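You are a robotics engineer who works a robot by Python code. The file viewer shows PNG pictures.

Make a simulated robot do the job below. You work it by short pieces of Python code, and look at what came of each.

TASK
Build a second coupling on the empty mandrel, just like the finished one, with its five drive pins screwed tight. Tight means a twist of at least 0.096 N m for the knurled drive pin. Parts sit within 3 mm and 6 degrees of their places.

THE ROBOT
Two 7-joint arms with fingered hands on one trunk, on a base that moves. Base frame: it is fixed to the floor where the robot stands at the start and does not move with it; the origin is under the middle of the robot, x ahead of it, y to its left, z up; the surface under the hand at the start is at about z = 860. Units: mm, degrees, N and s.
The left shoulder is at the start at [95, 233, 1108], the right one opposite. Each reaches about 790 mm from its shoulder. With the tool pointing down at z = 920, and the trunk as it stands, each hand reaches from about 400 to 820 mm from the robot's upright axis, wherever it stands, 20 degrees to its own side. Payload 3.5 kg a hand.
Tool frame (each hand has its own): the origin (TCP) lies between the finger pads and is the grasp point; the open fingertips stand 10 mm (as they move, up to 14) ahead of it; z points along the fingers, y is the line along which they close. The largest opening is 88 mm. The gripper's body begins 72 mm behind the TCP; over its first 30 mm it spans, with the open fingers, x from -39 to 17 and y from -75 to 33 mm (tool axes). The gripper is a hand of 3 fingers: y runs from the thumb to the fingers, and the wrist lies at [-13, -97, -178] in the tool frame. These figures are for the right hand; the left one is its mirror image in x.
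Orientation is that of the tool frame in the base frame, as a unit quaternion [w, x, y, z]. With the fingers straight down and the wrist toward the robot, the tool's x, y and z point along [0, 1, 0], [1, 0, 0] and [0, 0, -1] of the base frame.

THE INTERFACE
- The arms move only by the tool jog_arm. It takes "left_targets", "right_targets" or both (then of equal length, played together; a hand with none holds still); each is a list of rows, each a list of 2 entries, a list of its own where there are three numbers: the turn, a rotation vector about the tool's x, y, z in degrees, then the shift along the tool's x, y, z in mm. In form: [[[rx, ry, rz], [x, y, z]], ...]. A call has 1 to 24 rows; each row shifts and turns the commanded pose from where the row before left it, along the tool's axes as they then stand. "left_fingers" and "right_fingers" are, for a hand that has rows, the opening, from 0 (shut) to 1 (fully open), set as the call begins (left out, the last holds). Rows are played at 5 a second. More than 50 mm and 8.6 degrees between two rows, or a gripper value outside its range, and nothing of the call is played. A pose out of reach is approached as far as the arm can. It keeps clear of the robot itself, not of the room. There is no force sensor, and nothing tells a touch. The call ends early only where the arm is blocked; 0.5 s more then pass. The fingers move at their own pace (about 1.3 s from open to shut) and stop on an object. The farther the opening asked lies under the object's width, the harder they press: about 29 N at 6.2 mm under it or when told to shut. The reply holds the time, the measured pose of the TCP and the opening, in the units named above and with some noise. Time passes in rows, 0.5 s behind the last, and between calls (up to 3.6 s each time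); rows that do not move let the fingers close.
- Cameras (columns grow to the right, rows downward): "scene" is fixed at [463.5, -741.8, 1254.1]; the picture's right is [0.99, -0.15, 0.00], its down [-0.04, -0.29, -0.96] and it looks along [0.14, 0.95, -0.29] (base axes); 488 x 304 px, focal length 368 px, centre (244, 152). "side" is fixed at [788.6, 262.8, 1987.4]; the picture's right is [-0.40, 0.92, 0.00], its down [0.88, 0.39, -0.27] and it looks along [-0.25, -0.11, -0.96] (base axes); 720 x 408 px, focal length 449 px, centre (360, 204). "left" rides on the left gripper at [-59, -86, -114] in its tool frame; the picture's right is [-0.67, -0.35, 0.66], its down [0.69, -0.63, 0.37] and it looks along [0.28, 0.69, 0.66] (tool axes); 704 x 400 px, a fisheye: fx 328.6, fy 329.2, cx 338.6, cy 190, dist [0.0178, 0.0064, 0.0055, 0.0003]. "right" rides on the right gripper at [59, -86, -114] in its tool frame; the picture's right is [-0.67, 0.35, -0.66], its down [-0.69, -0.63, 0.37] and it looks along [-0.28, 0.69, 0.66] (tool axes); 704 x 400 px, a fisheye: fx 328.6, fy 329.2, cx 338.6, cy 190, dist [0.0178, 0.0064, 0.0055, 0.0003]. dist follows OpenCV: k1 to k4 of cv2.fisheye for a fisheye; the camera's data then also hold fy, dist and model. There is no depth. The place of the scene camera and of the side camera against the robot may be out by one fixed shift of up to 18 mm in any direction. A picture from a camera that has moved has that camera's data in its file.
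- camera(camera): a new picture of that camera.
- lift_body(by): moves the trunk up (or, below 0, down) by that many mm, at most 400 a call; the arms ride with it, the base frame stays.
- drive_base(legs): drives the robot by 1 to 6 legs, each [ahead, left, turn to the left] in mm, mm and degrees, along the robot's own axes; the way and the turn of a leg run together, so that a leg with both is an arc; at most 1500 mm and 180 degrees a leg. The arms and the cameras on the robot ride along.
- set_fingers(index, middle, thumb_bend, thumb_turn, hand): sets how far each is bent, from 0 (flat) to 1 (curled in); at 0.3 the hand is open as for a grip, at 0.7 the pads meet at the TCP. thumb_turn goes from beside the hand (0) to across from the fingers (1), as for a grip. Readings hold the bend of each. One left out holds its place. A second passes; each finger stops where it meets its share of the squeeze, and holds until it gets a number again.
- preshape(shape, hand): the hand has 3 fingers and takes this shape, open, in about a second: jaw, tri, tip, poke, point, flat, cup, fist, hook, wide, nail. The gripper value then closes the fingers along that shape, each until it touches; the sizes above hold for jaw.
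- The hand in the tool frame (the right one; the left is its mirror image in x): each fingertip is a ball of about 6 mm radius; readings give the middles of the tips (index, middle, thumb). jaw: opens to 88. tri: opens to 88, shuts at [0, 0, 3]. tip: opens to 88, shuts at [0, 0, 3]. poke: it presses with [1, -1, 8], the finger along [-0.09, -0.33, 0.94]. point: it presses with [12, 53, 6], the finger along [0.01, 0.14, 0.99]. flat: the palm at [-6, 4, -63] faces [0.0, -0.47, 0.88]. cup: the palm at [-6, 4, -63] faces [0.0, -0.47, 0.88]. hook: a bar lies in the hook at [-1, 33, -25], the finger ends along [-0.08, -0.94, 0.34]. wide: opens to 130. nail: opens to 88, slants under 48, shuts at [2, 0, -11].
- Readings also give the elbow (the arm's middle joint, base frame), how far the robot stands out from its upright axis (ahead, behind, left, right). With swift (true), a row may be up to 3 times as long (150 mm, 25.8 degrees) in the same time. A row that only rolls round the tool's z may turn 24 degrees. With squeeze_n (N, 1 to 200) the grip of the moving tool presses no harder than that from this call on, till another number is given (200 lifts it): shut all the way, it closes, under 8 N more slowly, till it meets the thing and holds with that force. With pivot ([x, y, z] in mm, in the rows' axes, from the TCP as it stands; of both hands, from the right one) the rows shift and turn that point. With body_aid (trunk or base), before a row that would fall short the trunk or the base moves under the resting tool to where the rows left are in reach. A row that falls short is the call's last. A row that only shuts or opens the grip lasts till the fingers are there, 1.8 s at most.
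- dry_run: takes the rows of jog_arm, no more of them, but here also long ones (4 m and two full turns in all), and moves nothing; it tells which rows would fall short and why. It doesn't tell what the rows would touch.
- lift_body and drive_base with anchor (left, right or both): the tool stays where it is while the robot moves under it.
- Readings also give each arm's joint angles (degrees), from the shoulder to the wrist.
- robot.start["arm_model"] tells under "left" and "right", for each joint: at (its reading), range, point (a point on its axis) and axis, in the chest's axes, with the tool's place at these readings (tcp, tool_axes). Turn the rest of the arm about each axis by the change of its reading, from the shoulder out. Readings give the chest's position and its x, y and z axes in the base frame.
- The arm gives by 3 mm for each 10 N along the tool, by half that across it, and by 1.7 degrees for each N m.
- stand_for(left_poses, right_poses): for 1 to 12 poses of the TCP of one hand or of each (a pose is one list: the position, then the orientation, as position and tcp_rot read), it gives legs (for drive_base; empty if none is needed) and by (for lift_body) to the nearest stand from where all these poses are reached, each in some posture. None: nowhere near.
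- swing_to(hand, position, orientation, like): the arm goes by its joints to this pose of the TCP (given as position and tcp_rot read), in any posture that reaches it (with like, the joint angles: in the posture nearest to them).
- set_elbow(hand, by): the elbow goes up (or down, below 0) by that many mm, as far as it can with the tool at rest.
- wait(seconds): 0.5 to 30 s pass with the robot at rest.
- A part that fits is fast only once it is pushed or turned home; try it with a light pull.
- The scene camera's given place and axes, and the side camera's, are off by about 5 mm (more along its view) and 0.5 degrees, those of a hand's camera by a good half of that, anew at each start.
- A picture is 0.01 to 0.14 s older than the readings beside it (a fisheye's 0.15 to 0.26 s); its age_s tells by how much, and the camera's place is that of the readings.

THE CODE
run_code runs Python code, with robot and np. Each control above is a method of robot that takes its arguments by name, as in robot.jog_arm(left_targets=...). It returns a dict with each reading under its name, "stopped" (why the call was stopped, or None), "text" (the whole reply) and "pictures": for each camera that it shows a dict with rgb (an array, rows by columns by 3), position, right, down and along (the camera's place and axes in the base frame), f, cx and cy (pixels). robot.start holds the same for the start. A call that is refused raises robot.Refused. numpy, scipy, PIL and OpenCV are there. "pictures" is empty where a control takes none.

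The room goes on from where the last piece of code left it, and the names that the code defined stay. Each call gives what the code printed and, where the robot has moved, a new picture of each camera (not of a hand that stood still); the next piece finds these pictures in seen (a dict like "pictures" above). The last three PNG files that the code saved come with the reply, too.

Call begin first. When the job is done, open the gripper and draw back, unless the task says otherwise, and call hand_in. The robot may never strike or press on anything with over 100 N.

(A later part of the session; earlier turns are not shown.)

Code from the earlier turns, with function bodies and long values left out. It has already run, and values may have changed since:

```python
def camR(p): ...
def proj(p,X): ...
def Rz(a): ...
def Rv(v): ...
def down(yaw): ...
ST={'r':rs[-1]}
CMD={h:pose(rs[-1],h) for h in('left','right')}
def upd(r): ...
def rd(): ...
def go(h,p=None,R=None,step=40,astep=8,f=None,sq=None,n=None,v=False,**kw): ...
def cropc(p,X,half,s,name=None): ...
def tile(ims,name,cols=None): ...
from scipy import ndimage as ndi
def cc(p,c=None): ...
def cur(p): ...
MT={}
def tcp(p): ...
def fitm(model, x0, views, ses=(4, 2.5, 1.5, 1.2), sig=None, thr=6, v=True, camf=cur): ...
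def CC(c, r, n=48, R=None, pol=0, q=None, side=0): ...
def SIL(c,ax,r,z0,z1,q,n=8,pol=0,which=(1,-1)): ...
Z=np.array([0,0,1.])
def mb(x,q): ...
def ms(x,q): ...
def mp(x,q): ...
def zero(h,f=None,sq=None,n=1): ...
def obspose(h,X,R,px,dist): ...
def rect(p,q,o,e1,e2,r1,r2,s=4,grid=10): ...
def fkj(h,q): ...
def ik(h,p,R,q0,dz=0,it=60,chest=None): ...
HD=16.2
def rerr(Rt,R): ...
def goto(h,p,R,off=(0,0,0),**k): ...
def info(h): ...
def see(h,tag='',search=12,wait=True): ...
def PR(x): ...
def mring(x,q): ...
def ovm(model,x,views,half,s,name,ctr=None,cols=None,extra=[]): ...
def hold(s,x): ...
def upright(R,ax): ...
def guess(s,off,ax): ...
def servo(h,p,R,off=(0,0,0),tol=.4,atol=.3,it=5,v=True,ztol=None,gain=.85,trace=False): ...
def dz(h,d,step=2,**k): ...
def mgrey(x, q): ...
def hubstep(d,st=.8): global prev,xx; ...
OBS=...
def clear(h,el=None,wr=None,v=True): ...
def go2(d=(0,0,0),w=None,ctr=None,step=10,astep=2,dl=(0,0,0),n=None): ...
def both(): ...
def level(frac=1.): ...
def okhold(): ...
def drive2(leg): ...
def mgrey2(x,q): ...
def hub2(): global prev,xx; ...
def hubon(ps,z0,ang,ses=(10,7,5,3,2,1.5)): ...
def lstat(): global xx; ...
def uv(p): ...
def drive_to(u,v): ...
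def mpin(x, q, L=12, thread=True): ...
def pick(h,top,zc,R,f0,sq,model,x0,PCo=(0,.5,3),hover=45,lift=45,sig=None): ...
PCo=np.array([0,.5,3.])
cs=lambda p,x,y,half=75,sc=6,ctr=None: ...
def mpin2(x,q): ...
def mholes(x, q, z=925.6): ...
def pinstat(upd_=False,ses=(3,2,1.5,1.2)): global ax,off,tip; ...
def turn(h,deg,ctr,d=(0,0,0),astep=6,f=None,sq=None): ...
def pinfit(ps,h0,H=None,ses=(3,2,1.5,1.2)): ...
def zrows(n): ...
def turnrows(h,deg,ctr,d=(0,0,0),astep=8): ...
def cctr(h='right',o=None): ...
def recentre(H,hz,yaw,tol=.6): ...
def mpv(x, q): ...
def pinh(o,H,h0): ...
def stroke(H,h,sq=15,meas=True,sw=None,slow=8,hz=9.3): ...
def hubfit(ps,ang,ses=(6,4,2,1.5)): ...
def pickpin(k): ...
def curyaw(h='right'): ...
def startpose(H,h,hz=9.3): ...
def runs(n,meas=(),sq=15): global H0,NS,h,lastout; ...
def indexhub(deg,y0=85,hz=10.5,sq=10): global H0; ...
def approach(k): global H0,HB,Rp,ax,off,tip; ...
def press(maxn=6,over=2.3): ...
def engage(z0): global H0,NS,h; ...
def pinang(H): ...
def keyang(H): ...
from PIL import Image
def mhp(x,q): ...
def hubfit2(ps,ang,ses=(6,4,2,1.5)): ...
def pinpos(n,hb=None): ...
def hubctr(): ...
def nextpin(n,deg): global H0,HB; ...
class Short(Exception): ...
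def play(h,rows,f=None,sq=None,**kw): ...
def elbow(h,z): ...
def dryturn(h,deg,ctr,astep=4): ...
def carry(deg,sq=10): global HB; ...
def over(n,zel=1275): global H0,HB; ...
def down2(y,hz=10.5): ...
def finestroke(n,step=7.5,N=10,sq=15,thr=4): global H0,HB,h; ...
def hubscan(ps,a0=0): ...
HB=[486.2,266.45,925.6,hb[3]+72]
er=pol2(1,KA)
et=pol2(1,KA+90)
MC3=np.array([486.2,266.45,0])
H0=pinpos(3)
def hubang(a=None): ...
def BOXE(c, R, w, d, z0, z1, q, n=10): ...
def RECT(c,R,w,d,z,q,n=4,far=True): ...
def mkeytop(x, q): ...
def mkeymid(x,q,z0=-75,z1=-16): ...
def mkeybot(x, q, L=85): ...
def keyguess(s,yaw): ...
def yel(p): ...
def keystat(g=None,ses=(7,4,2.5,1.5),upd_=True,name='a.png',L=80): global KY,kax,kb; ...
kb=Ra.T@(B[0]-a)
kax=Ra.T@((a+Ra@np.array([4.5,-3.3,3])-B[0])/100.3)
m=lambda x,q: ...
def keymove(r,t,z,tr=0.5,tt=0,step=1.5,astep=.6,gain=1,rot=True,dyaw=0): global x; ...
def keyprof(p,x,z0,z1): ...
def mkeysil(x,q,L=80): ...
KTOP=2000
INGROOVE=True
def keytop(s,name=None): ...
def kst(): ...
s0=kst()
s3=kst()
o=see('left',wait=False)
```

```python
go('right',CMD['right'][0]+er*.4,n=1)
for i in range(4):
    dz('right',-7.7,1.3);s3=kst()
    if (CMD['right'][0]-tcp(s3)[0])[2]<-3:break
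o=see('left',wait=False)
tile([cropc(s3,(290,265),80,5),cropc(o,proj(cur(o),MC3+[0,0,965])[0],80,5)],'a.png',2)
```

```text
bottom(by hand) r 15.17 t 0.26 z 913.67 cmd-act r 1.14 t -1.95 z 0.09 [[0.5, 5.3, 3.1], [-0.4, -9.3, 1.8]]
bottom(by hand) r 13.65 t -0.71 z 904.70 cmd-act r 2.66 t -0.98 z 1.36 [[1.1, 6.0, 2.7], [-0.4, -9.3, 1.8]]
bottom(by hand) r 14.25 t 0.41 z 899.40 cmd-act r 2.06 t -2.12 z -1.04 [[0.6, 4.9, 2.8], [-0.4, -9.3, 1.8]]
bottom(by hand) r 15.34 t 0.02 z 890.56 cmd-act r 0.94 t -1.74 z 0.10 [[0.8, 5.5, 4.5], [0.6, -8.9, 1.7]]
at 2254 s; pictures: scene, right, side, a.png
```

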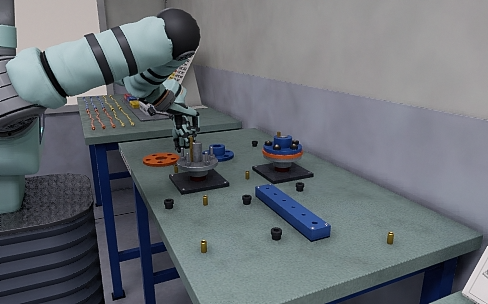

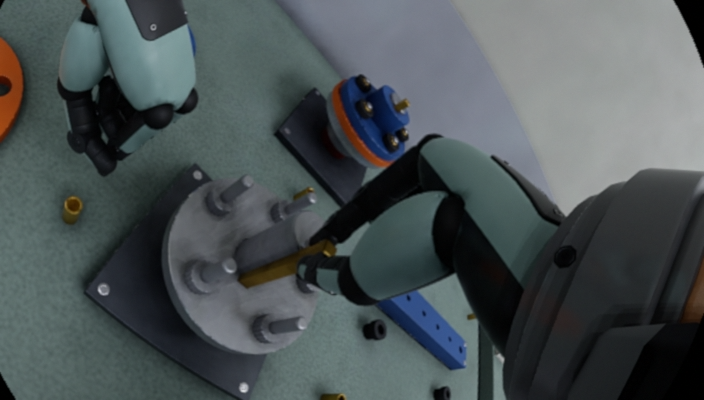

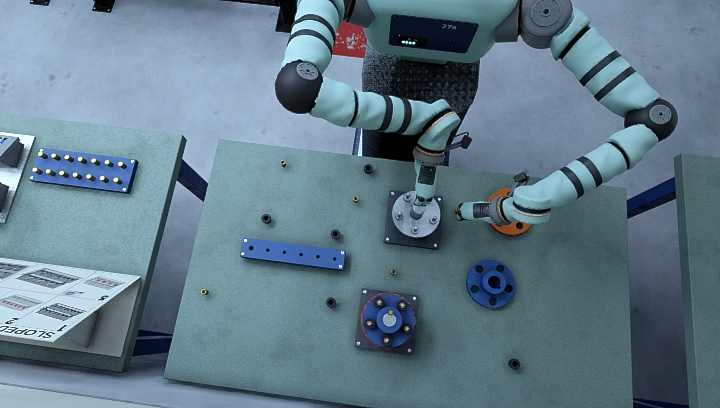

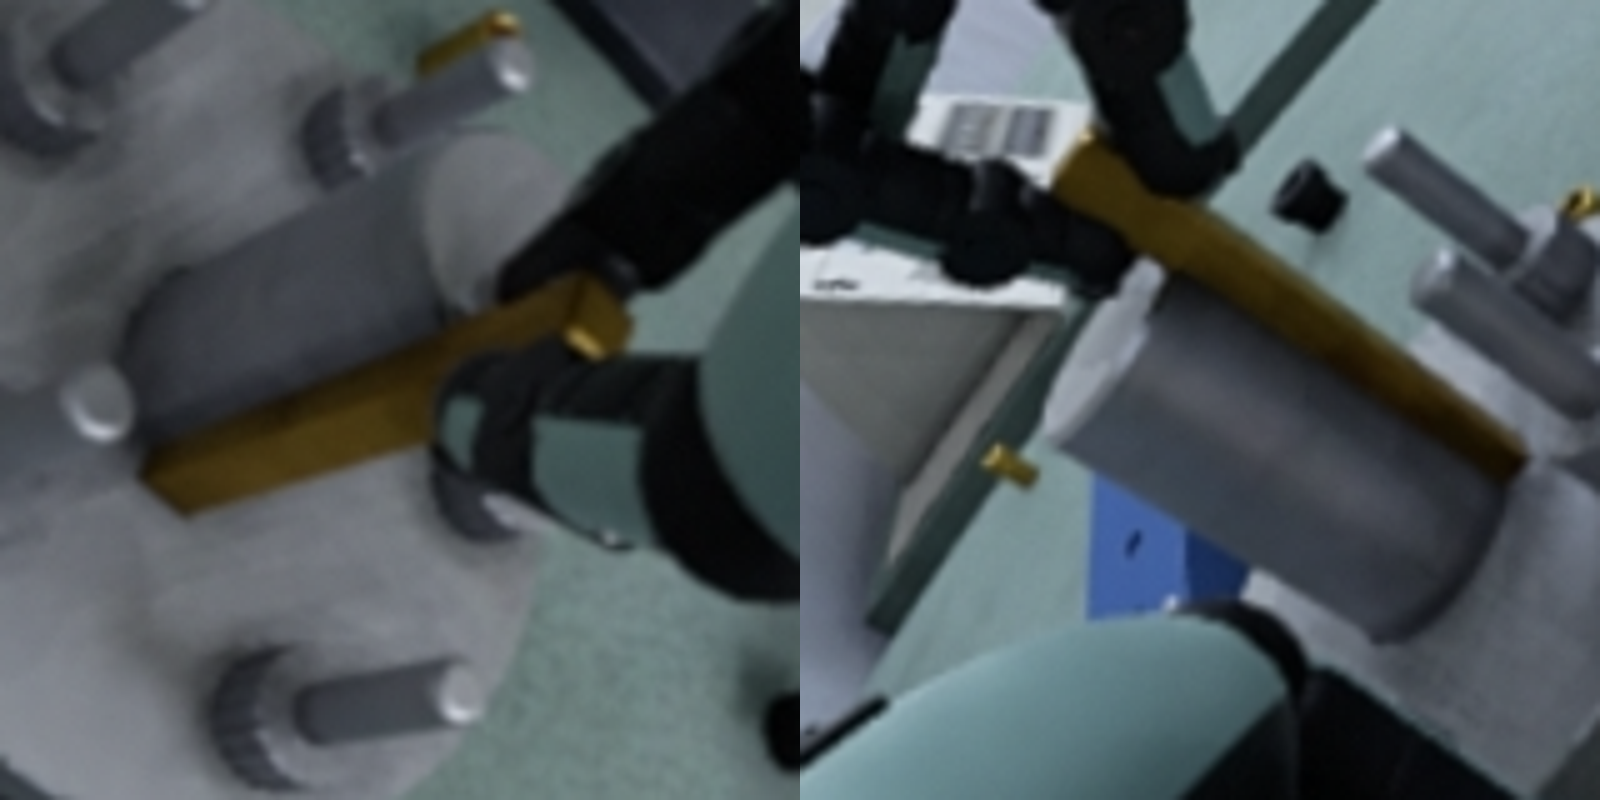

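```python
dz('right',-2,.7);kst();zero('right',.15,9,n=4);zero('right',.3,9,n=2);dz('right',25,4)
go('right',CMD['right'][0]+[0,0,10]-er*22,down(40),step=6,astep=4)
s=see('right');o=see('left',wait=False)
def mkeyin(x,q):
    R=Rz(HD);c=MC3+er*x[0]+et*x[1]+[0,0,x[2]]
    return BOXE(c,R,7.8,7.8,-10,-2,q,6)+RECT(c,R,7.4,7.4,-.1,q,n=5)
xk=fitm(mkeyin,[15,0,993.5],[s,o],ses=(5,3,2,1.5),sig=[.5,.5,4],thr=5)
ovm(mkeyin,xk,[s,o],50,8,'a.png',ctr=MC3+er*15+[0,0,980]);print(hubfit2([s,o],HB[3]))
```

```text
bottom(by hand) r 14.34 t -0.10 z 888.94 cmd-act r 1.74 t -1.68 z -0.28 [[0.8, 5.5, 4.5], [0.6, -8.9, 1.7]]
fit [ 16.51  -0.16 993.44] n 43 med 0.14 sd [0.08 0.06 0.12]
[ 486.01  266.53  925.74 -163.29]
at 2262 s; pictures: scene, right, side, a.png
```

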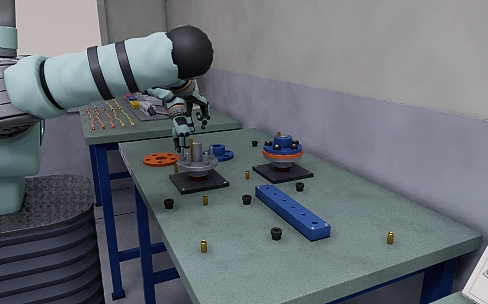

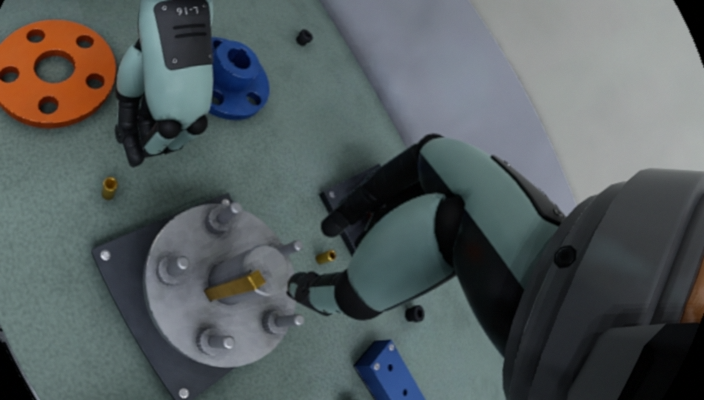

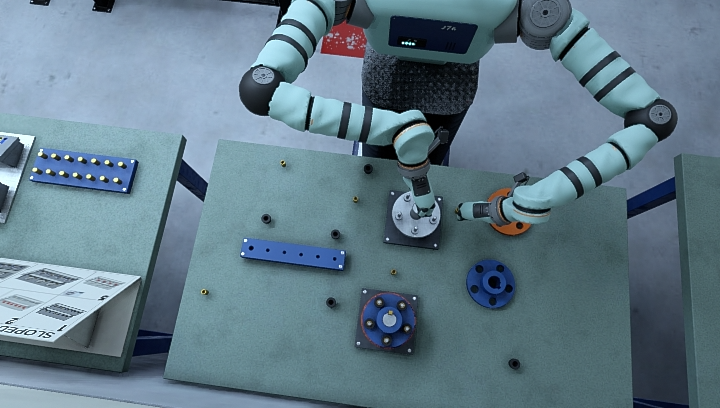

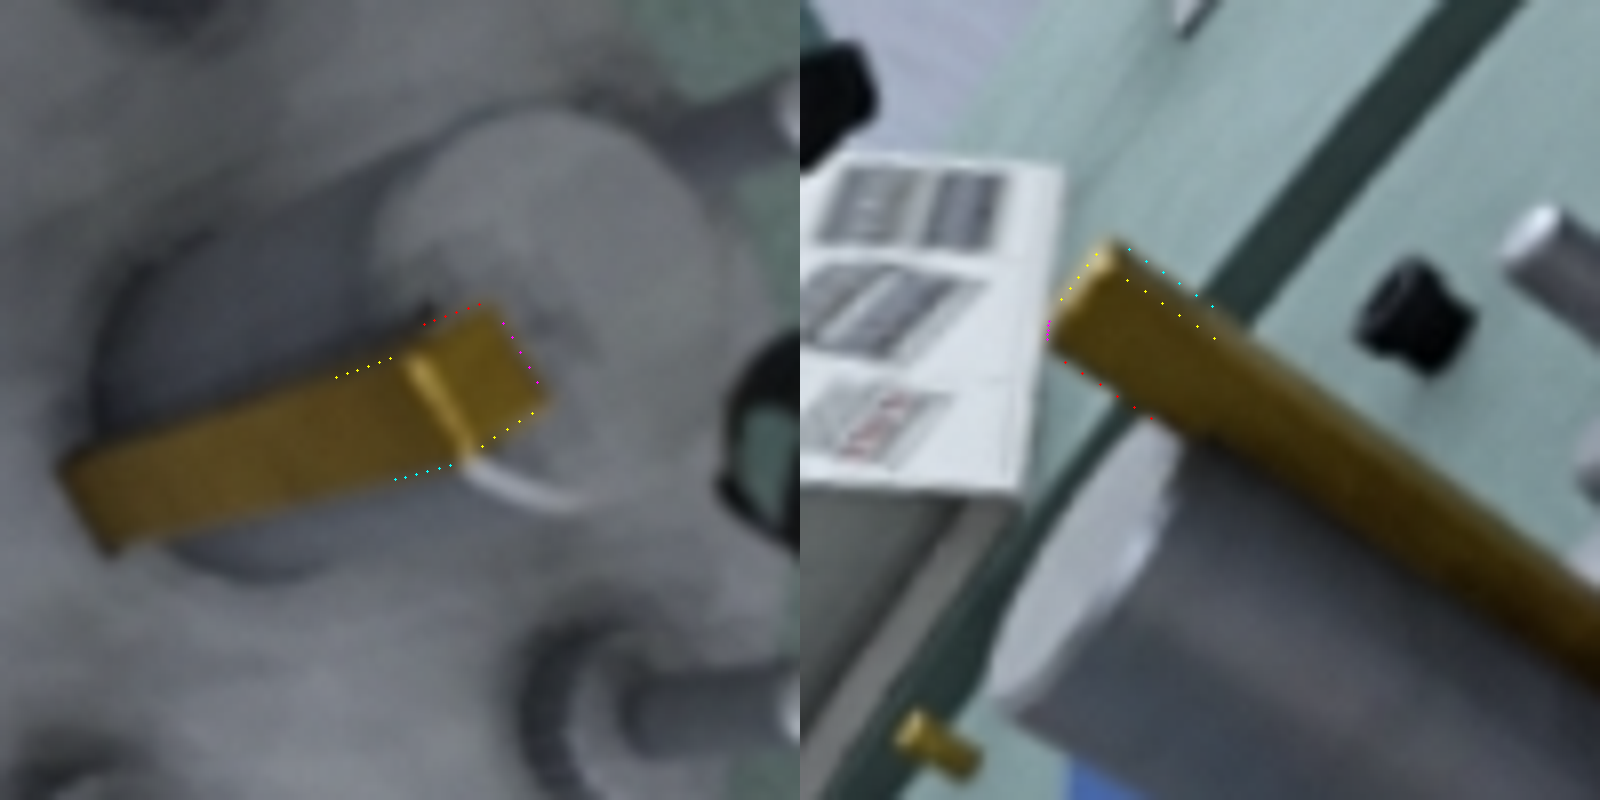

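```python
OBS['key']=(list((MC3+er*16)[:2]),6,994)
HB=[486.1,266.5,925.6,-163.3]
def lean(yaw,th=-4,h='right'): return down(yaw)@Rv([0,th if h=='right' else -th,0])
dz('right',15,8);upd(robot.preshape(shape='tri',hand='right'));zero('right',.33,15,n=6);info('right')
def topin(n,yaw,zel=1245,h='right',th=-4):
    global H0
    H0=pinpos(n);R=lean(yaw,th,h);o_=PCo*[1 if h=='right' else -1,1,1]
    p0=CMD[h][0]
    if p0[2]<1015:go(h,[p0[0],p0[1],1017],step=6)
    goto(h,H0+[0,0,88],R,o_,step=10,astep=4);info(h)
    if ST['r'][h+'_elbow'][2]>zel+60:elbow(h,zel+40)
    s=see(h);a,Ra=tcp(s);e=H0+[0,0,46]-(a+Ra@o_);assert np.hypot(*e[:2])<12
    go(h,CMD[h][0]+e*[1,1,0],step=4);go(h,CMD[h][0]+e*[0,0,1],step=6)
    s=servo(h,H0+[0,0,46],R,o_,tol=.9,ztol=1.5,it=3);assert np.linalg.norm(s['e'])<3
    return s
s=topin(3,70);o=see('left',wait=False);cropc(o,proj(cur(o),MC3+[0,0,975])[0],90,5,'a.png')
dz('right',-35,4);s=servo('right',H0+[0,0,9.8],lean(70),PCo,tol=.7,ztol=.5,it=3,gain=.7);info('right')
o=see('left',wait=False);cropc(o,proj(cur(o),MC3+[0,0,975])[0],90,5,'b.png')
```

```text
right w 29.1 tips [[7.3, 20.2, 3.2], [-7.9, 19.4, 3.0], [0.3, -21.5, 1.8]] q [106.6, 43.1, -80.5, 110.3, 90.4, -82.1, 97.6] elbow [463.1, -87.7, 1249.0]
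right w 29.1 tips [[7.3, 20.2, 3.2], [-7.9, 19.4, 3.0], [0.3, -21.5, 1.8]] q [99.3, 42.4, -76.6, 114.6, 86.8, -70.6, 65.9] elbow [472.9, -94.9, 1216.1]
servo right 1 e [-0.44 -0.3  -0.09] w [-0.06  0.02  0.11] n 90
servo right 1 e [ 0.1  -0.41  0.32] w [-0.07  0.05  0.13] n 90
right w 29.1 tips [[7.3, 20.2, 3.2], [-7.9, 19.4, 3.0], [0.3, -21.5, 1.8]] q [90.2, 38.5, -80.4, 113.1, 73.7, -67.4, 67.6] elbow [476.6, -88.4, 1159.1]
at 2277 s; pictures: scene, right, side, a.png, b.png
```

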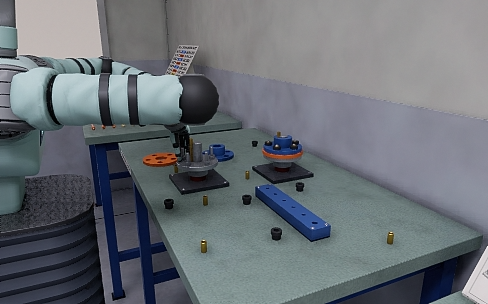

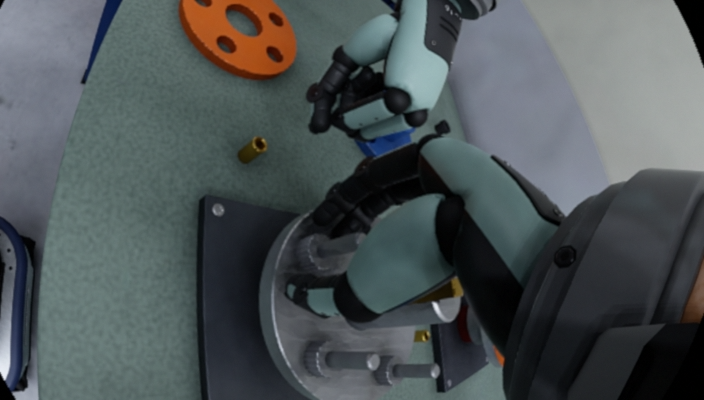

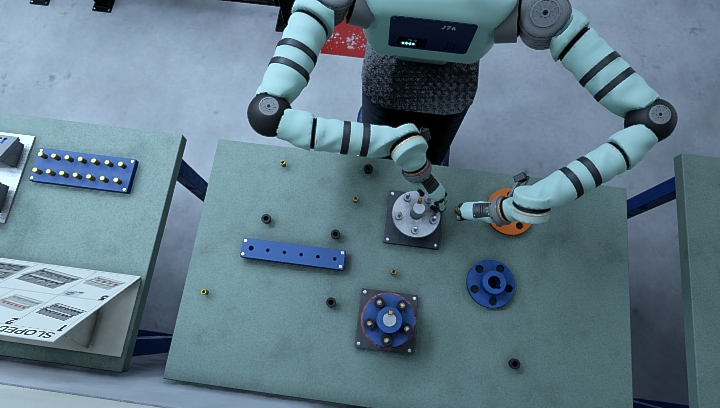

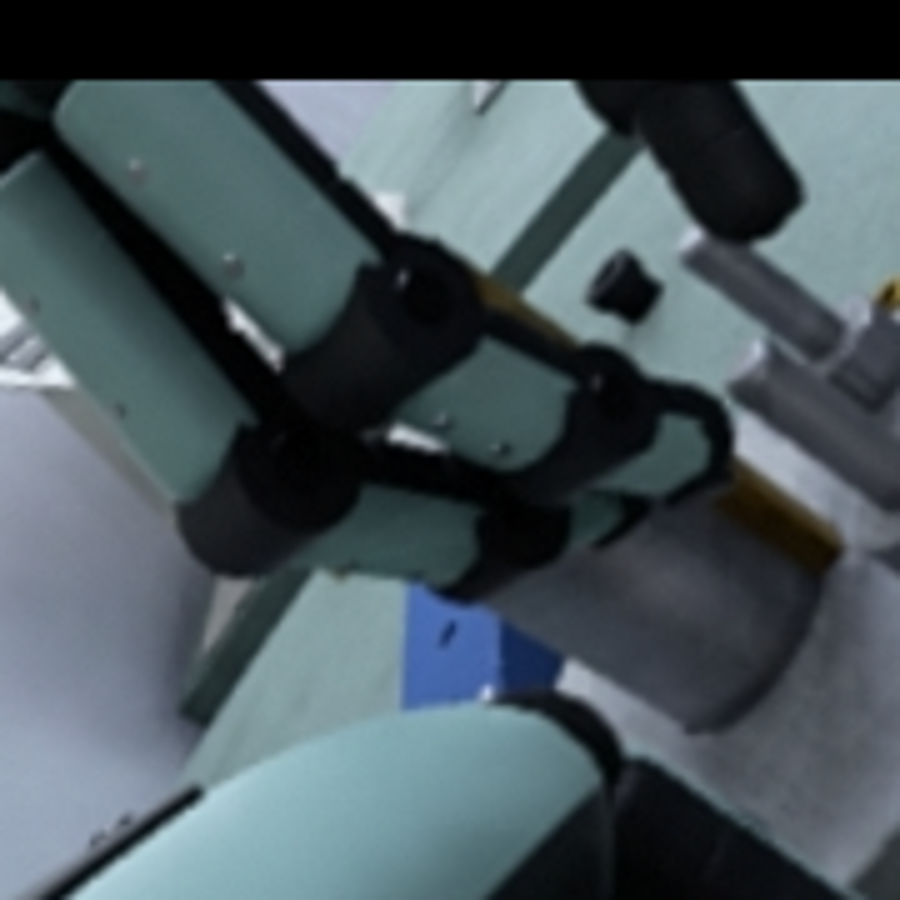

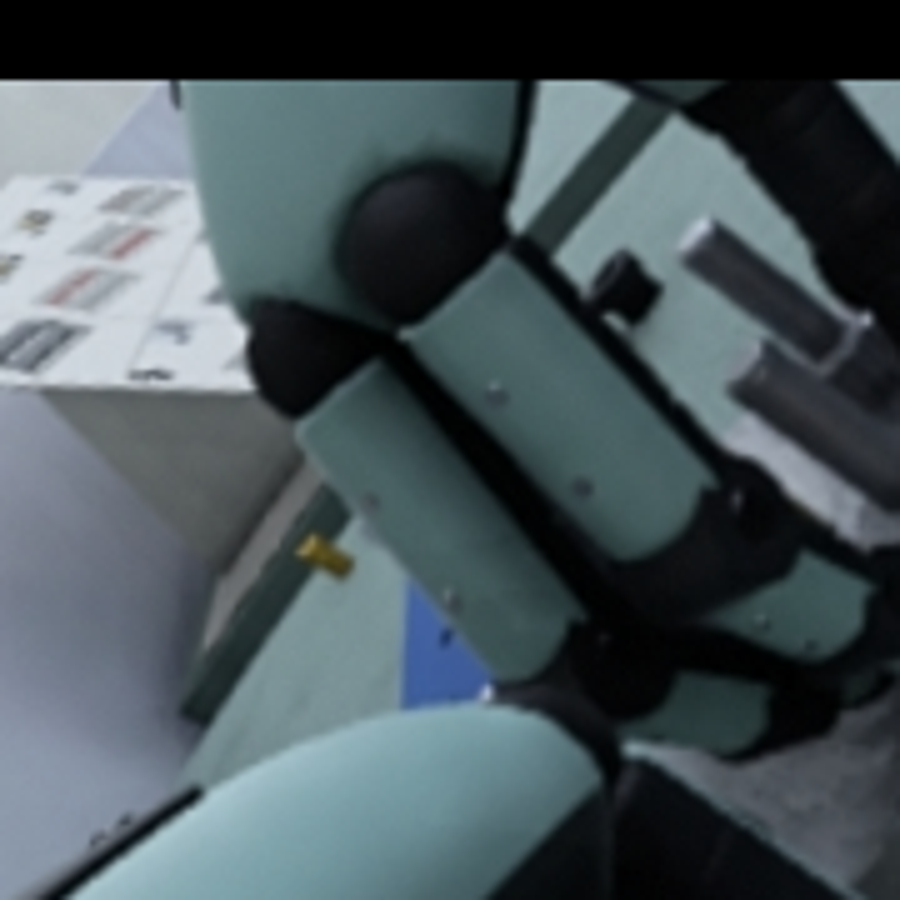

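```python
def po(h): return PCo*[1 if h=='right' else -1,1,1]
def recentre2(h,H,hz,tol=.6):
    for i in range(2):
        s=see(h);a,Ra=tcp(s);e=np.array([H[0],H[1],H[2]+hz])-(a+Ra@po(h))
        assert s['n']>10 and np.linalg.norm(e)<6,e
        if np.hypot(*e[:2])>tol or abs(e[2])>.45:go(h,CMD[h][0]+e*.75,n=1)
        else:break
    return e
def yawto(h,y,astep=4): 
    d=(y-curyaw(h)+180)%360-180
    if abs(d)>.2:turn(h,d,cctr(h,po(h)),astep=astep)
def lightstroke(h,y0,y1,sq=15):
    yawto(h,y0);e=recentre2(h,H0,9.6);zero(h,0,sq,n=4);yawto(h,y1);tp=ST['r'][h+'_fingertips'];zero(h,.33,sq,n=3);print(e,tp,np.round(ST['r'][h+'_joint angles'],0))
LOG=[]
def tight(h,y0,y1,step=4,sq=29,obs=None):
    yawto(h,y0);e=recentre2(h,H0,9.6);zero(h,0,sq,n=6);L=[]
    n=int(round((y0-y1)/step))
    for i in range(n+1):
        if i:turn(h,-(y0-y1)/n,cctr(h,po(h)),astep=2)
        s=see(h);a,Ra=tcp(s);tp=np.array(ST['r'][h+'_fingertips']);w=rerr(CMD[h][1],Ra);rel=Ra.T@(H0+[0,0,9.6]-a)
        o=see(obs,wait=False) if obs else None
        L.append((s,o,curyaw(h),w[2],tp,rel))
        print('yaw %.0f twist %.2f pin in tool %s tips %s'%(curyaw(h),w[2],rel[:2],tp[:,:2].ravel().tolist()))
    zero(h,.33,sq,n=4);s2=see(h);print('spring back',rerr(tcp(s2)[1],Ra));L.append((s2,see(obs,wait=False) if obs else None,curyaw(h),0,None,None));LOG.append(L)
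    return L
for i in range(3):lightstroke('right',88,34)
L=tight('right',88,34,step=6,obs='left')
```

```text
[0.06 0.52 0.14] [[7.4, 10.5, 2.8], [-7.9, 10.8, 4.0], [1.4, -12.1, 1.9]] [ 97.  30. -85. 113.  79. -96. 119.]
[-0.24 -0.07 -0.04] [[5.6, 9.6, 4.9], [-6.6, 10.0, 3.2], [0.0, -12.2, 2.5]] [ 97.  30. -86. 113.  79. -95. 120.]
[-0.03  0.6  -0.45] [[6.9, 11.1, 2.6], [-6.1, 11.5, 3.0], [-0.1, -11.4, 2.0]] [ 98.  30. -86. 113.  79. -95. 120.]
yaw 88 twist 0.25 pin in tool [0.96 0.23] tips [11.6, 7.3, -10.8, 8.3, -0.4, -10.7]
yaw 82 twist 0.07 pin in tool [ 0.43 -0.6 ] tips [6.3, 10.2, -10.6, 7.2, -0.4, -10.7]
yaw 76 twist 0.13 pin in tool [ 5.22 -0.7 ] tips [5.6, 11.1, -8.4, 7.0, 1.0, -11.7]
yaw 70 twist 0.35 pin in tool [ 3.3  -2.65] tips [8.6, 6.4, -8.7, 4.1, -7.7, 1.7]
yaw 64 twist 0.59 pin in tool [ 2.83 -2.67] tips [9.6, 6.3, -8.7, 4.1, -7.7, 1.7]
yaw 58 twist 0.49 pin in tool [ 3.23 -2.98] tips [10.7, 6.9, -7.9, 4.0, -7.7, 1.7]
yaw 52 twist 0.41 pin in tool [ 3.37 -3.05] tips [9.8, 4.8, -7.9, 4.0, -7.7, 1.7]
yaw 46 twist 0.54 pin in tool [ 3.62 -3.46] tips [9.8, 4.7, -7.7, 2.7, -7.7, 1.7]
yaw 40 twist 0.34 pin in tool [ 3.65 -3.44] tips [9.8, 6.2, -7.7, 2.7, -7.7, 1.7]
yaw 34 twist 0.26 pin in tool [ 3.71 -3.41] tips [9.8, 6.2, -8.0, 3.6, -7.7, 1.7]
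spring back [-0.68  0.33  0.22]
at 2331 s; pictures: scene, right, side
```

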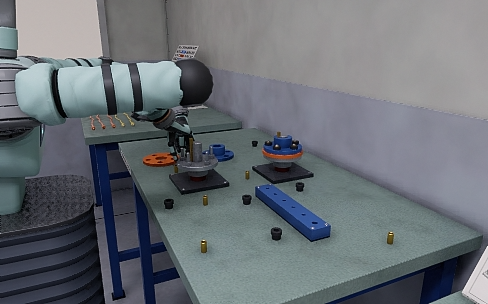

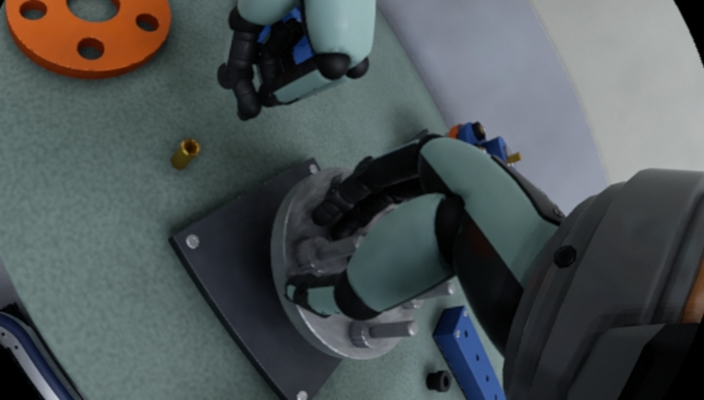

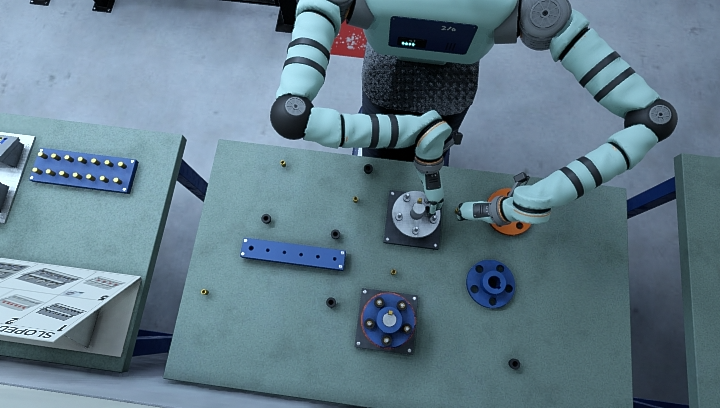

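```python
tile([cropc(l[0],(325,255),45,4) for l in L[:6]]+[cropc(L[-2][0],(325,255),45,4),cropc(L[-1][0],(325,255),45,4)],'a.png',4)
tile([cropc(l[1],proj(cur(l[1]),H0+[0,0,10])[0],45,4) for l in L[:6]+L[-2:]],'b.png',4)
def unroll(p,H,z0=1.5,z1=8.5,r=9,half=70):
    q=cur(p);d=q['position']-H;az=np.degrees(np.arctan2(d[1],d[0]));A=np.arange(-half,half+.1,.5)+round(az);zs=np.linspace(z0,z1,15)
    X=(H+np.stack([r*np.cos(np.radians(A)),r*np.sin(np.radians(A)),0*A],1)[None]+zs[:,None,None]*Z).reshape(-1,3);u=proj(q,X)
    return A,ndi.map_coordinates(p['rgb'].astype(float).mean(2),[u[:,1],u[:,0]],order=3).reshape(len(zs),len(A))
print(hubfit2([L[-1][0],L[-1][1]],HB[3]))
```

```text
[ 486.05  266.59  925.54 -161.05]
at 2331 s; pictures: a.png, b.png
```

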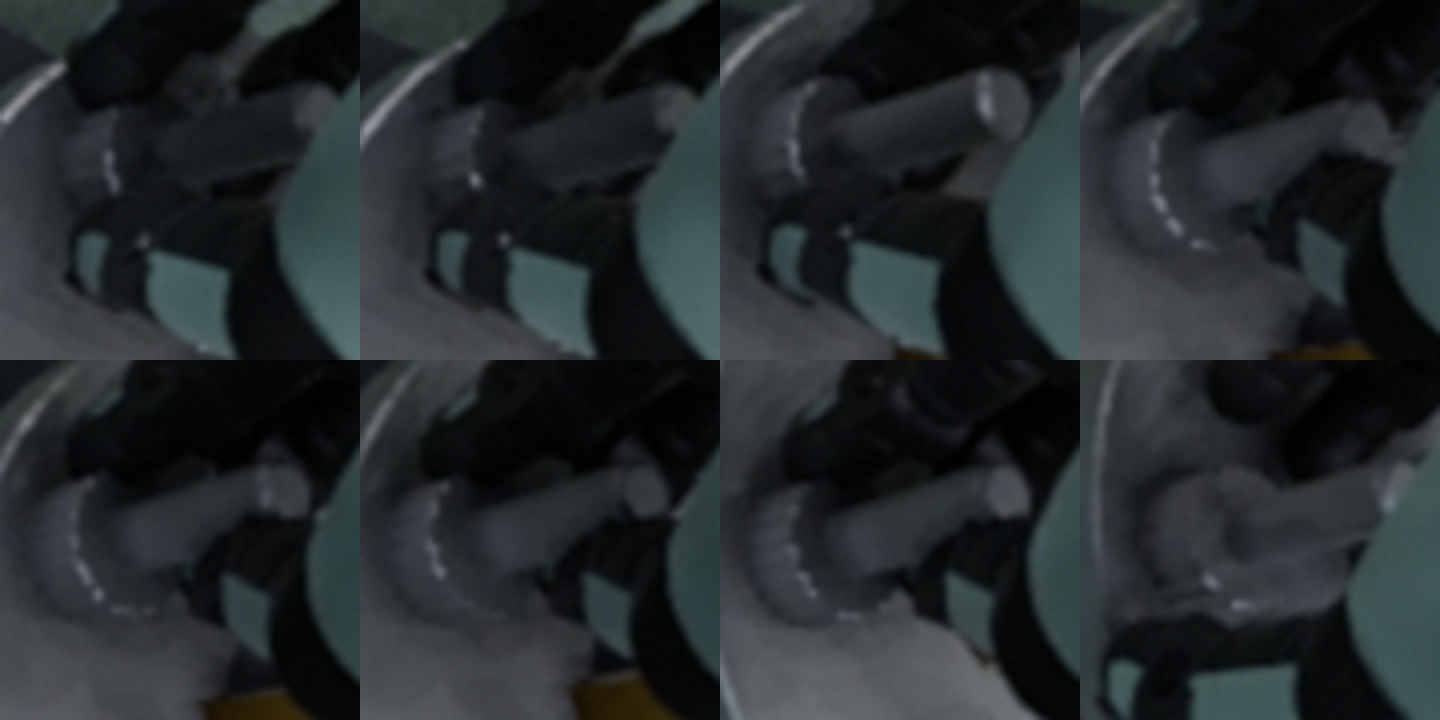

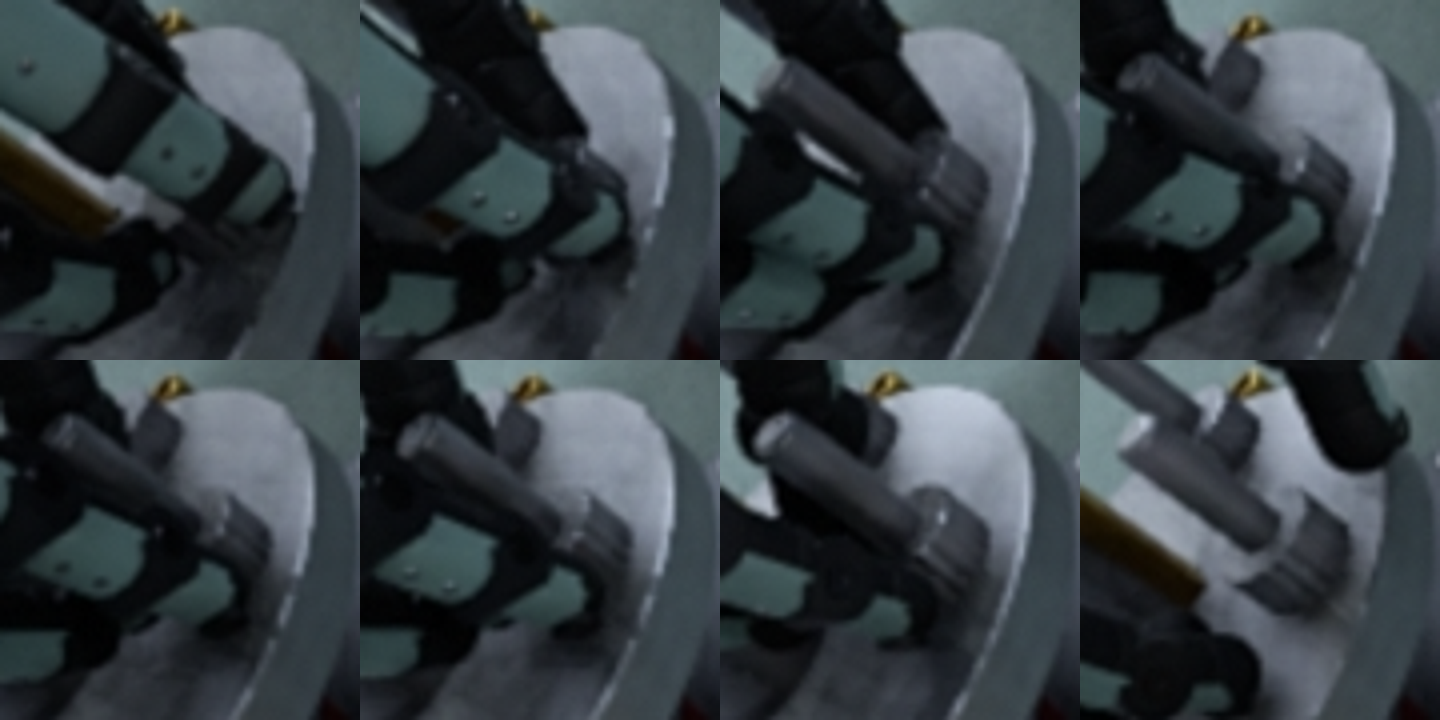

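```python
for l in L:
    s=l[0];q=cc(s);t,Rm=MT['right'];R=camR(q).T@Rm.T;a=q['position']-R@t;a2,R2=tcp(s)
    print(round(l[2]),'reported',a+R@PCo-H0,'seen',a2+R2@PCo-H0,'rot',rerr(R2,R),s['n'],s.get('age_s'))
print('cmd',cctr()-H0)
rows=[]
for l in L:
    hb=hubfit2([l[0],l[1]],HB[3]);Hh=pinpos(3,hb);A,U=unroll(l[1],Hh,half=80);print(round(hb[3],1),end=' ')
    U=U-ndi.gaussian_filter1d(U,14,axis=1);rows.append(np.clip(128+U*8,0,255))
Image.fromarray(np.vstack(rows).astype(np.uint8)).resize((321*5,len(rows)*15*5),Image.BICUBIC).save('a.png');print(A[0],A[-1])
```

```text
88 reported [1.23 0.72 9.09] seen [0.99 0.23 9.29] rot [ 0.13 -0.06 -0.07] 84 0.199
82 reported [0.8  0.68 9.95] seen [0.57 1.03 9.69] rot [ 0.08 -0.07 -0.07] 86 0.21
76 reported [ 2.73 -0.91 10.61] seen [ 5.34 -0.1  10.05] rot [ 0.08 -0.08 -0.15] 91 0.224
70 reported [3.62 1.03 9.93] seen [ 4.13  1.82 10.64] rot [-0.09 -0.16 -0.03] 92 0.202
64 reported [ 4.08  1.87 10.83] seen [ 3.87  1.59 11.07] rot [-0.02 -0.03 -0.09] 92 0.214
58 reported [ 4.35  1.37 11.45] seen [ 4.53  1.23 10.96] rot [ 0.06 -0.01 -0.16] 102 0.208
52 reported [ 3.54  1.1  11.3 ] seen [ 4.78  0.72 11.01] rot [-0.   -0.08 -0.08] 104 0.196
46 reported [ 5.29  0.49 10.52] seen [ 5.29  0.33 10.96] rot [-0.05  0.07 -0.01] 110 0.198
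40 reported [ 4.19 -0.69 11.34] seen [ 5.32 -0.27 10.73] rot [ 0.05 -0.07 -0.07] 106 0.215
34 reported [ 4.62 -0.37 10.61] seen [ 5.27 -0.89 10.47] rot [-0.   -0.12 -0.08] 96 0.2
34 reported [-0.35  0.93 10.98] seen [0.21 0.03 9.32] rot [-0.13 -0.04 -0.11] 104 0.195
cmd [-1.68  1.87 11.61]
-162.9 -164.5 -162.2 -161.4 -161.4 -161.2 -161.0 -161.1 -161.1 -161.0 -161.0 37.0 197.0
at 2331 s; pictures: a.png
```

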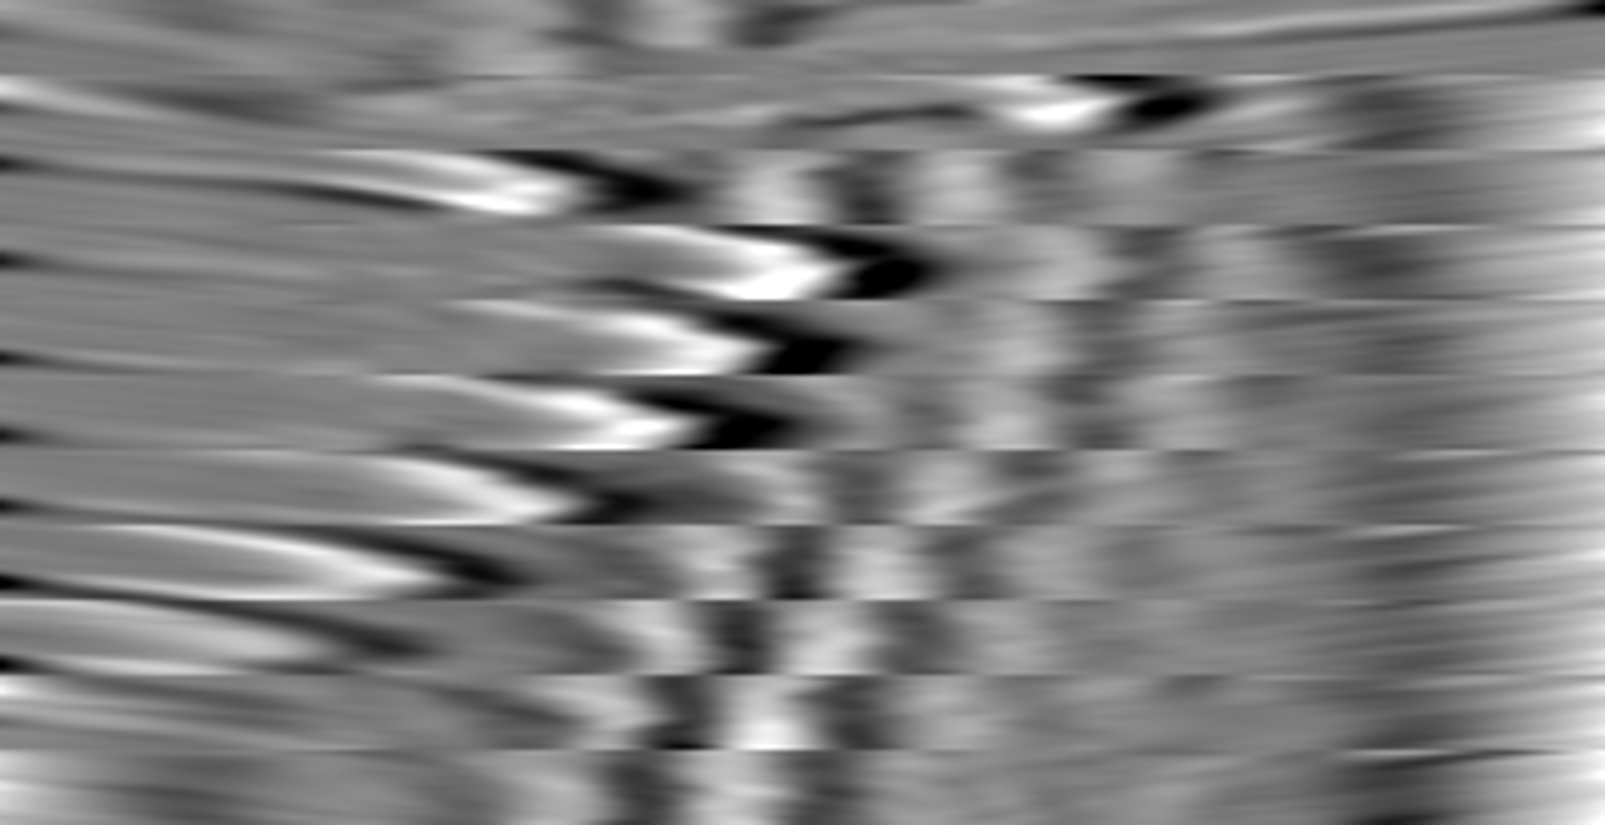

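```python
def pinxy(ps,H):
    m=lambda x,q:[CC(np.array([x[0],x[1],H[2]+35.8]),3.55,16,q=q,side=-1)]+SIL([x[0],x[1],H[2]],Z,4,16,33,q,10)
    x=fitm(m,H[:2],ps,ses=(5,2.5,1.5),sig=[1.2,1.2],thr=4,v=False);return np.array([x[0],x[1],H[2]])
def phase(p,H,lo=-25,hi=45,N=20):
    A,U=unroll(p,H,z0=2,z1=8,half=60);u=U.mean(0);u=u-ndi.gaussian_filter1d(u,18);rel=A-A[len(A)//2]
    w=np.clip(np.sin(np.pi*np.clip((rel-lo)/(hi-lo),0,1)),0,1)**1.5
    c=(w*u*np.exp(-1j*np.radians(A)*N)).sum()/w.sum()
    return round(float((-np.degrees(np.angle(c))/N)%(360/N)),1),round(float(abs(c)),1)
def tight(h,y0,y1,step=4,sq=15,obs=None,f=0,stop=True):
    global H0
    yawto(h,y0);e=recentre2(h,H0,9.6);zero(h,f,sq,n=5);L=[]
    n=int(round((y0-y1)/step))
    for i in range(n+1):
        if i:turn(h,-(y0-y1)/n,cctr(h,po(h)),astep=2)
        s=see(h);a,Ra=tcp(s);o=see(obs,wait=False) if obs else None;rd();tp=np.array(ST['r'][h+'_fingertips']);w=rerr(CMD[h][1],Ra)
        Hp=pinxy([s]+([o] if obs else []),H0);rel=Ra.T@(Hp+[0,0,9.6]-a);L.append((s,o,curyaw(h),w[2],tp,Hp))
        print('yaw %.0f twist %.2f pin in tool %s give %s tips %s'%(curyaw(h),w[2],rel[:2],(Ra.T@(a-CMD[h][0]))[:2],tp[:,:2].ravel().tolist()),'ph',phase(o,Hp) if obs else '',phase(s,Hp,-30,30))
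        if stop and abs(tp[2,0])>6:break
    zero(h,.33,sq,n=4);s2=see(h);o=see(obs,wait=False) if obs else None;H0=pinxy([s2]+([o] if obs else []),H0)
    print('spring back',rerr(tcp(s2)[1],Ra),Ra.T@(tcp(s2)[0]-a),'ph',phase(o,H0) if obs else '',phase(s2,H0,-30,30));L.append((s2,o,curyaw(h),0,None,H0));LOG.append(L)
    return L
def strip(L,k=1,name='a.png'):
    rows=[]
    for l in L:
        A,U=unroll(l[k],l[5],half=80);U=U-ndi.gaussian_filter1d(U,14,axis=1);rows.append(np.clip(128+U*8,0,255))
    Image.fromarray(np.vstack(rows).astype(np.uint8)).resize((321*4,len(rows)*15*3),Image.BICUBIC).save(name)
HB[3]=-161.3;H0=pinpos(3)
L=tight('right',70,30,step=4,sq=15,obs='left');strip(L)
```

```text
yaw 70 twist 0.37 pin in tool [0.19 0.42] give [-2.82 -0.86] tips [7.0, 10.8, -8.3, 10.6, 0.5, -11.9] ph (10.0, 1.6) (13.7, 1.1)
yaw 66 twist 0.14 pin in tool [-0.02  0.33] give [-2.67 -0.58] tips [7.0, 10.8, -6.6, 10.7, 0.5, -11.9] ph (1.7, 1.2) (13.4, 1.0)
yaw 62 twist 0.26 pin in tool [-0.03  0.13] give [-2.71 -0.18] tips [7.1, 9.8, -6.6, 10.7, -1.6, -11.3] ph (14.8, 0.5) (12.8, 0.9)
yaw 58 twist 0.41 pin in tool [-0.    0.19] give [-2.77  0.02] tips [7.1, 9.8, -6.6, 10.7, -1.6, -11.3] ph (17.5, 1.1) (10.5, 1.0)
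yaw 54 twist 0.08 pin in tool [0.53 0.46] give [-3.22 -0.06] tips [8.5, 10.9, -6.6, 10.7, 0.5, -11.8] ph (13.4, 2.3) (8.3, 1.3)
yaw 50 twist 0.14 pin in tool [0.3  0.43] give [-3.02  0.3 ] tips [8.5, 10.9, -6.6, 10.7, 0.5, -11.8] ph (11.6, 2.3) (5.8, 1.4)
yaw 46 twist 0.14 pin in tool [0.2  0.19] give [-2.99  0.8 ] tips [7.4, 11.2, -7.5, 11.3, 0.5, -11.8] ph (7.9, 2.2) (1.1, 1.1)
yaw 42 twist -0.23 pin in tool [0.12 0.33] give [-2.93  0.94] tips [7.4, 11.2, -7.5, 11.3, 0.5, -11.8] ph (6.6, 2.1) (16.8, 1.5)
yaw 38 twist -0.03 pin in tool [-0.37  0.07] give [-2.33  1.34] tips [7.2, 9.7, -6.1, 11.0, 0.5, -11.8] ph (6.6, 2.3) (16.6, 1.0)
yaw 34 twist 0.07 pin in tool [-0.03 -0.24] give [-2.68  1.71] tips [7.2, 9.7, -6.1, 11.0, 0.5, -11.8] ph (7.0, 2.2) (16.3, 1.4)
yaw 30 twist 0.04 pin in tool [ 0.73 -0.12] give [-3.2   1.85] tips [8.2, 9.4, -6.1, 11.0, 0.5, -11.8] ph (7.1, 1.9) (17.1, 1.0)
spring back [-0.03  0.05 -0.23] [-0.71 -0.13 -0.35] ph (7.1, 1.7) (3.1, 0.4)
at 2359 s; pictures: scene, right, side, a.png
```

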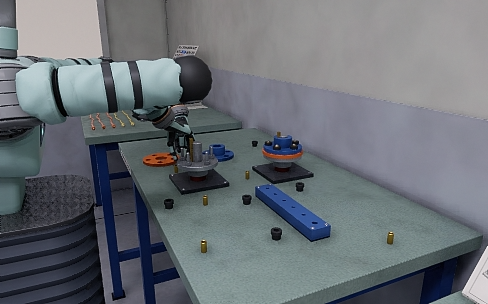

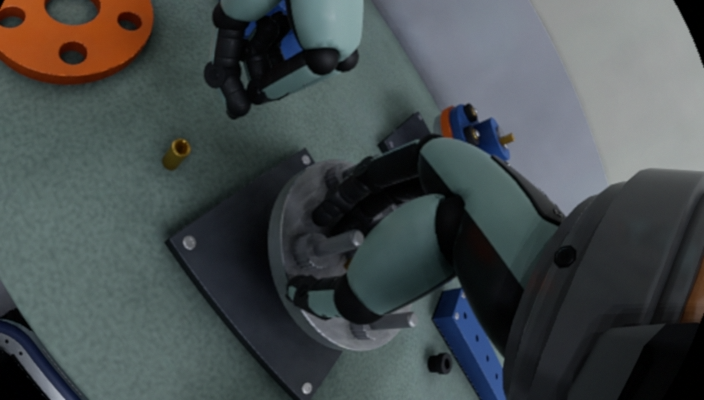

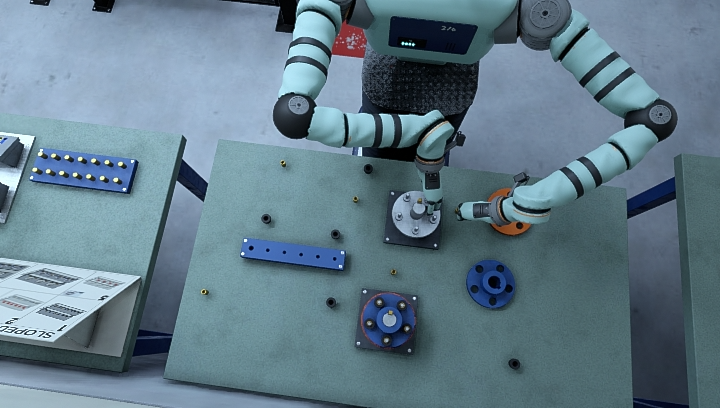

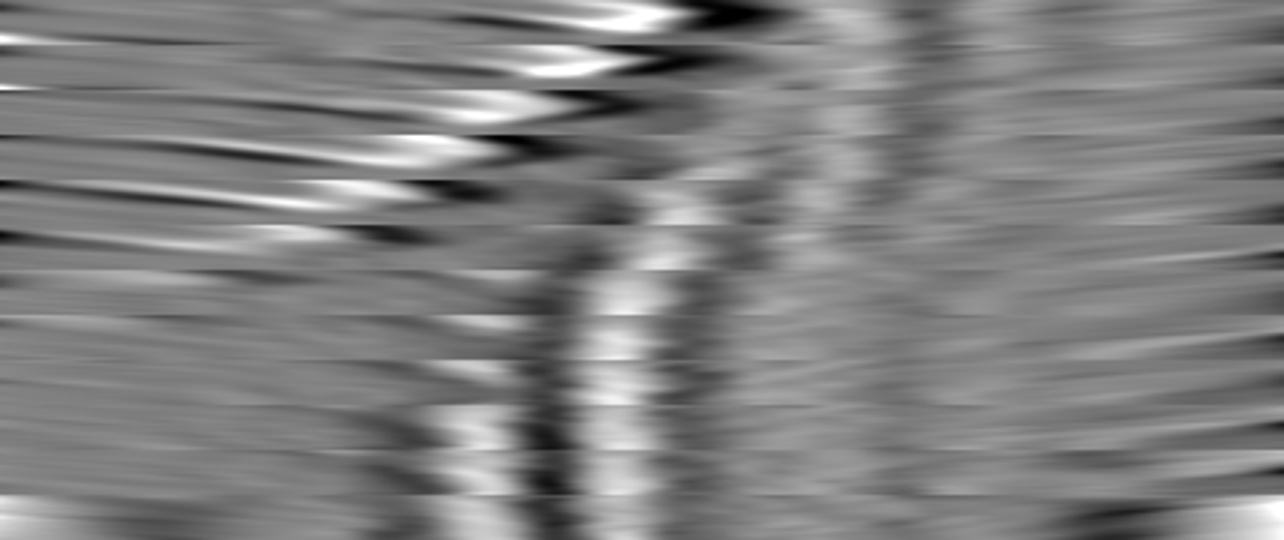

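```python
for sq in (18,21):
    print('SQ',sq);L=tight('right',48,32,step=4,sq=sq,obs='left')
```

```text
SQ 18
yaw 48 twist 0.59 pin in tool [0.39 0.13] give [-3.85  1.18] tips [6.3, 11.3, -6.9, 11.2, -0.3, -11.9] ph (5.6, 2.5) (17.3, 1.0)
yaw 44 twist 0.25 pin in tool [ 0.02 -0.13] give [-3.47  1.78] tips [8.1, 9.6, -8.3, 10.9, -1.4, -12.6] ph (5.8, 2.3) (16.7, 1.0)
yaw 40 twist 0.33 pin in tool [-0.38  0.29] give [-2.91  1.69] tips [7.7, 10.7, -9.0, 10.1, -2.4, -11.3] ph (5.8, 2.1) (17.0, 1.5)
yaw 36 twist 0.39 pin in tool [0.22 0.47] give [-3.26  1.91] tips [7.5, 11.0, -8.1, 10.8, -2.4, -11.3] ph (6.1, 2.0) (16.1, 1.6)
yaw 32 twist 0.24 pin in tool [-0.22  0.47] give [-2.64  2.17] tips [6.3, 10.1, -8.1, 10.8, -1.1, -9.9] ph (6.4, 2.0) (16.1, 1.5)
spring back [ 0.03 -0.04 -0.2 ] [-0.13 -0.43 -0.58] ph (6.8, 1.9) (3.6, 0.7)
SQ 21
yaw 48 twist 0.64 pin in tool [0.24 0.76] give [-3.5  0.9] tips [9.0, 10.1, -6.7, 11.5, 0.2, -10.2] ph (3.3, 1.3) (17.6, 1.3)
yaw 44 twist 0.31 pin in tool [-0.06  0.91] give [-3.29  0.81] tips [9.2, 9.9, -5.7, 12.7, 0.2, -10.2] ph (2.9, 0.9) (16.0, 0.9)
yaw 40 twist 0.37 pin in tool [-0.51  0.62] give [-2.96  1.45] tips [9.2, 9.9, -5.5, 12.2, 1.2, -10.8] ph (5.7, 0.7) (15.7, 0.8)
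yaw 36 twist 0.18 pin in tool [-1.39  0.72] give [-2.05  1.69] tips [7.4, 10.6, -6.2, 12.8, -0.6, -11.3] ph (5.9, 2.4) (15.6, 0.6)
yaw 32 twist 0.43 pin in tool [-1.32  0.91] give [-1.75  1.75] tips [10.1, 8.2, -9.0, 10.8, 3.2, -9.8] ph (5.7, 1.5) (13.2, 0.6)
spring back [-0.04  0.04 -0.25] [-2.16 -0.29  0.33] ph (6.1, 2.2) (3.9, 0.6)
at 2388 s; pictures: scene, side
```

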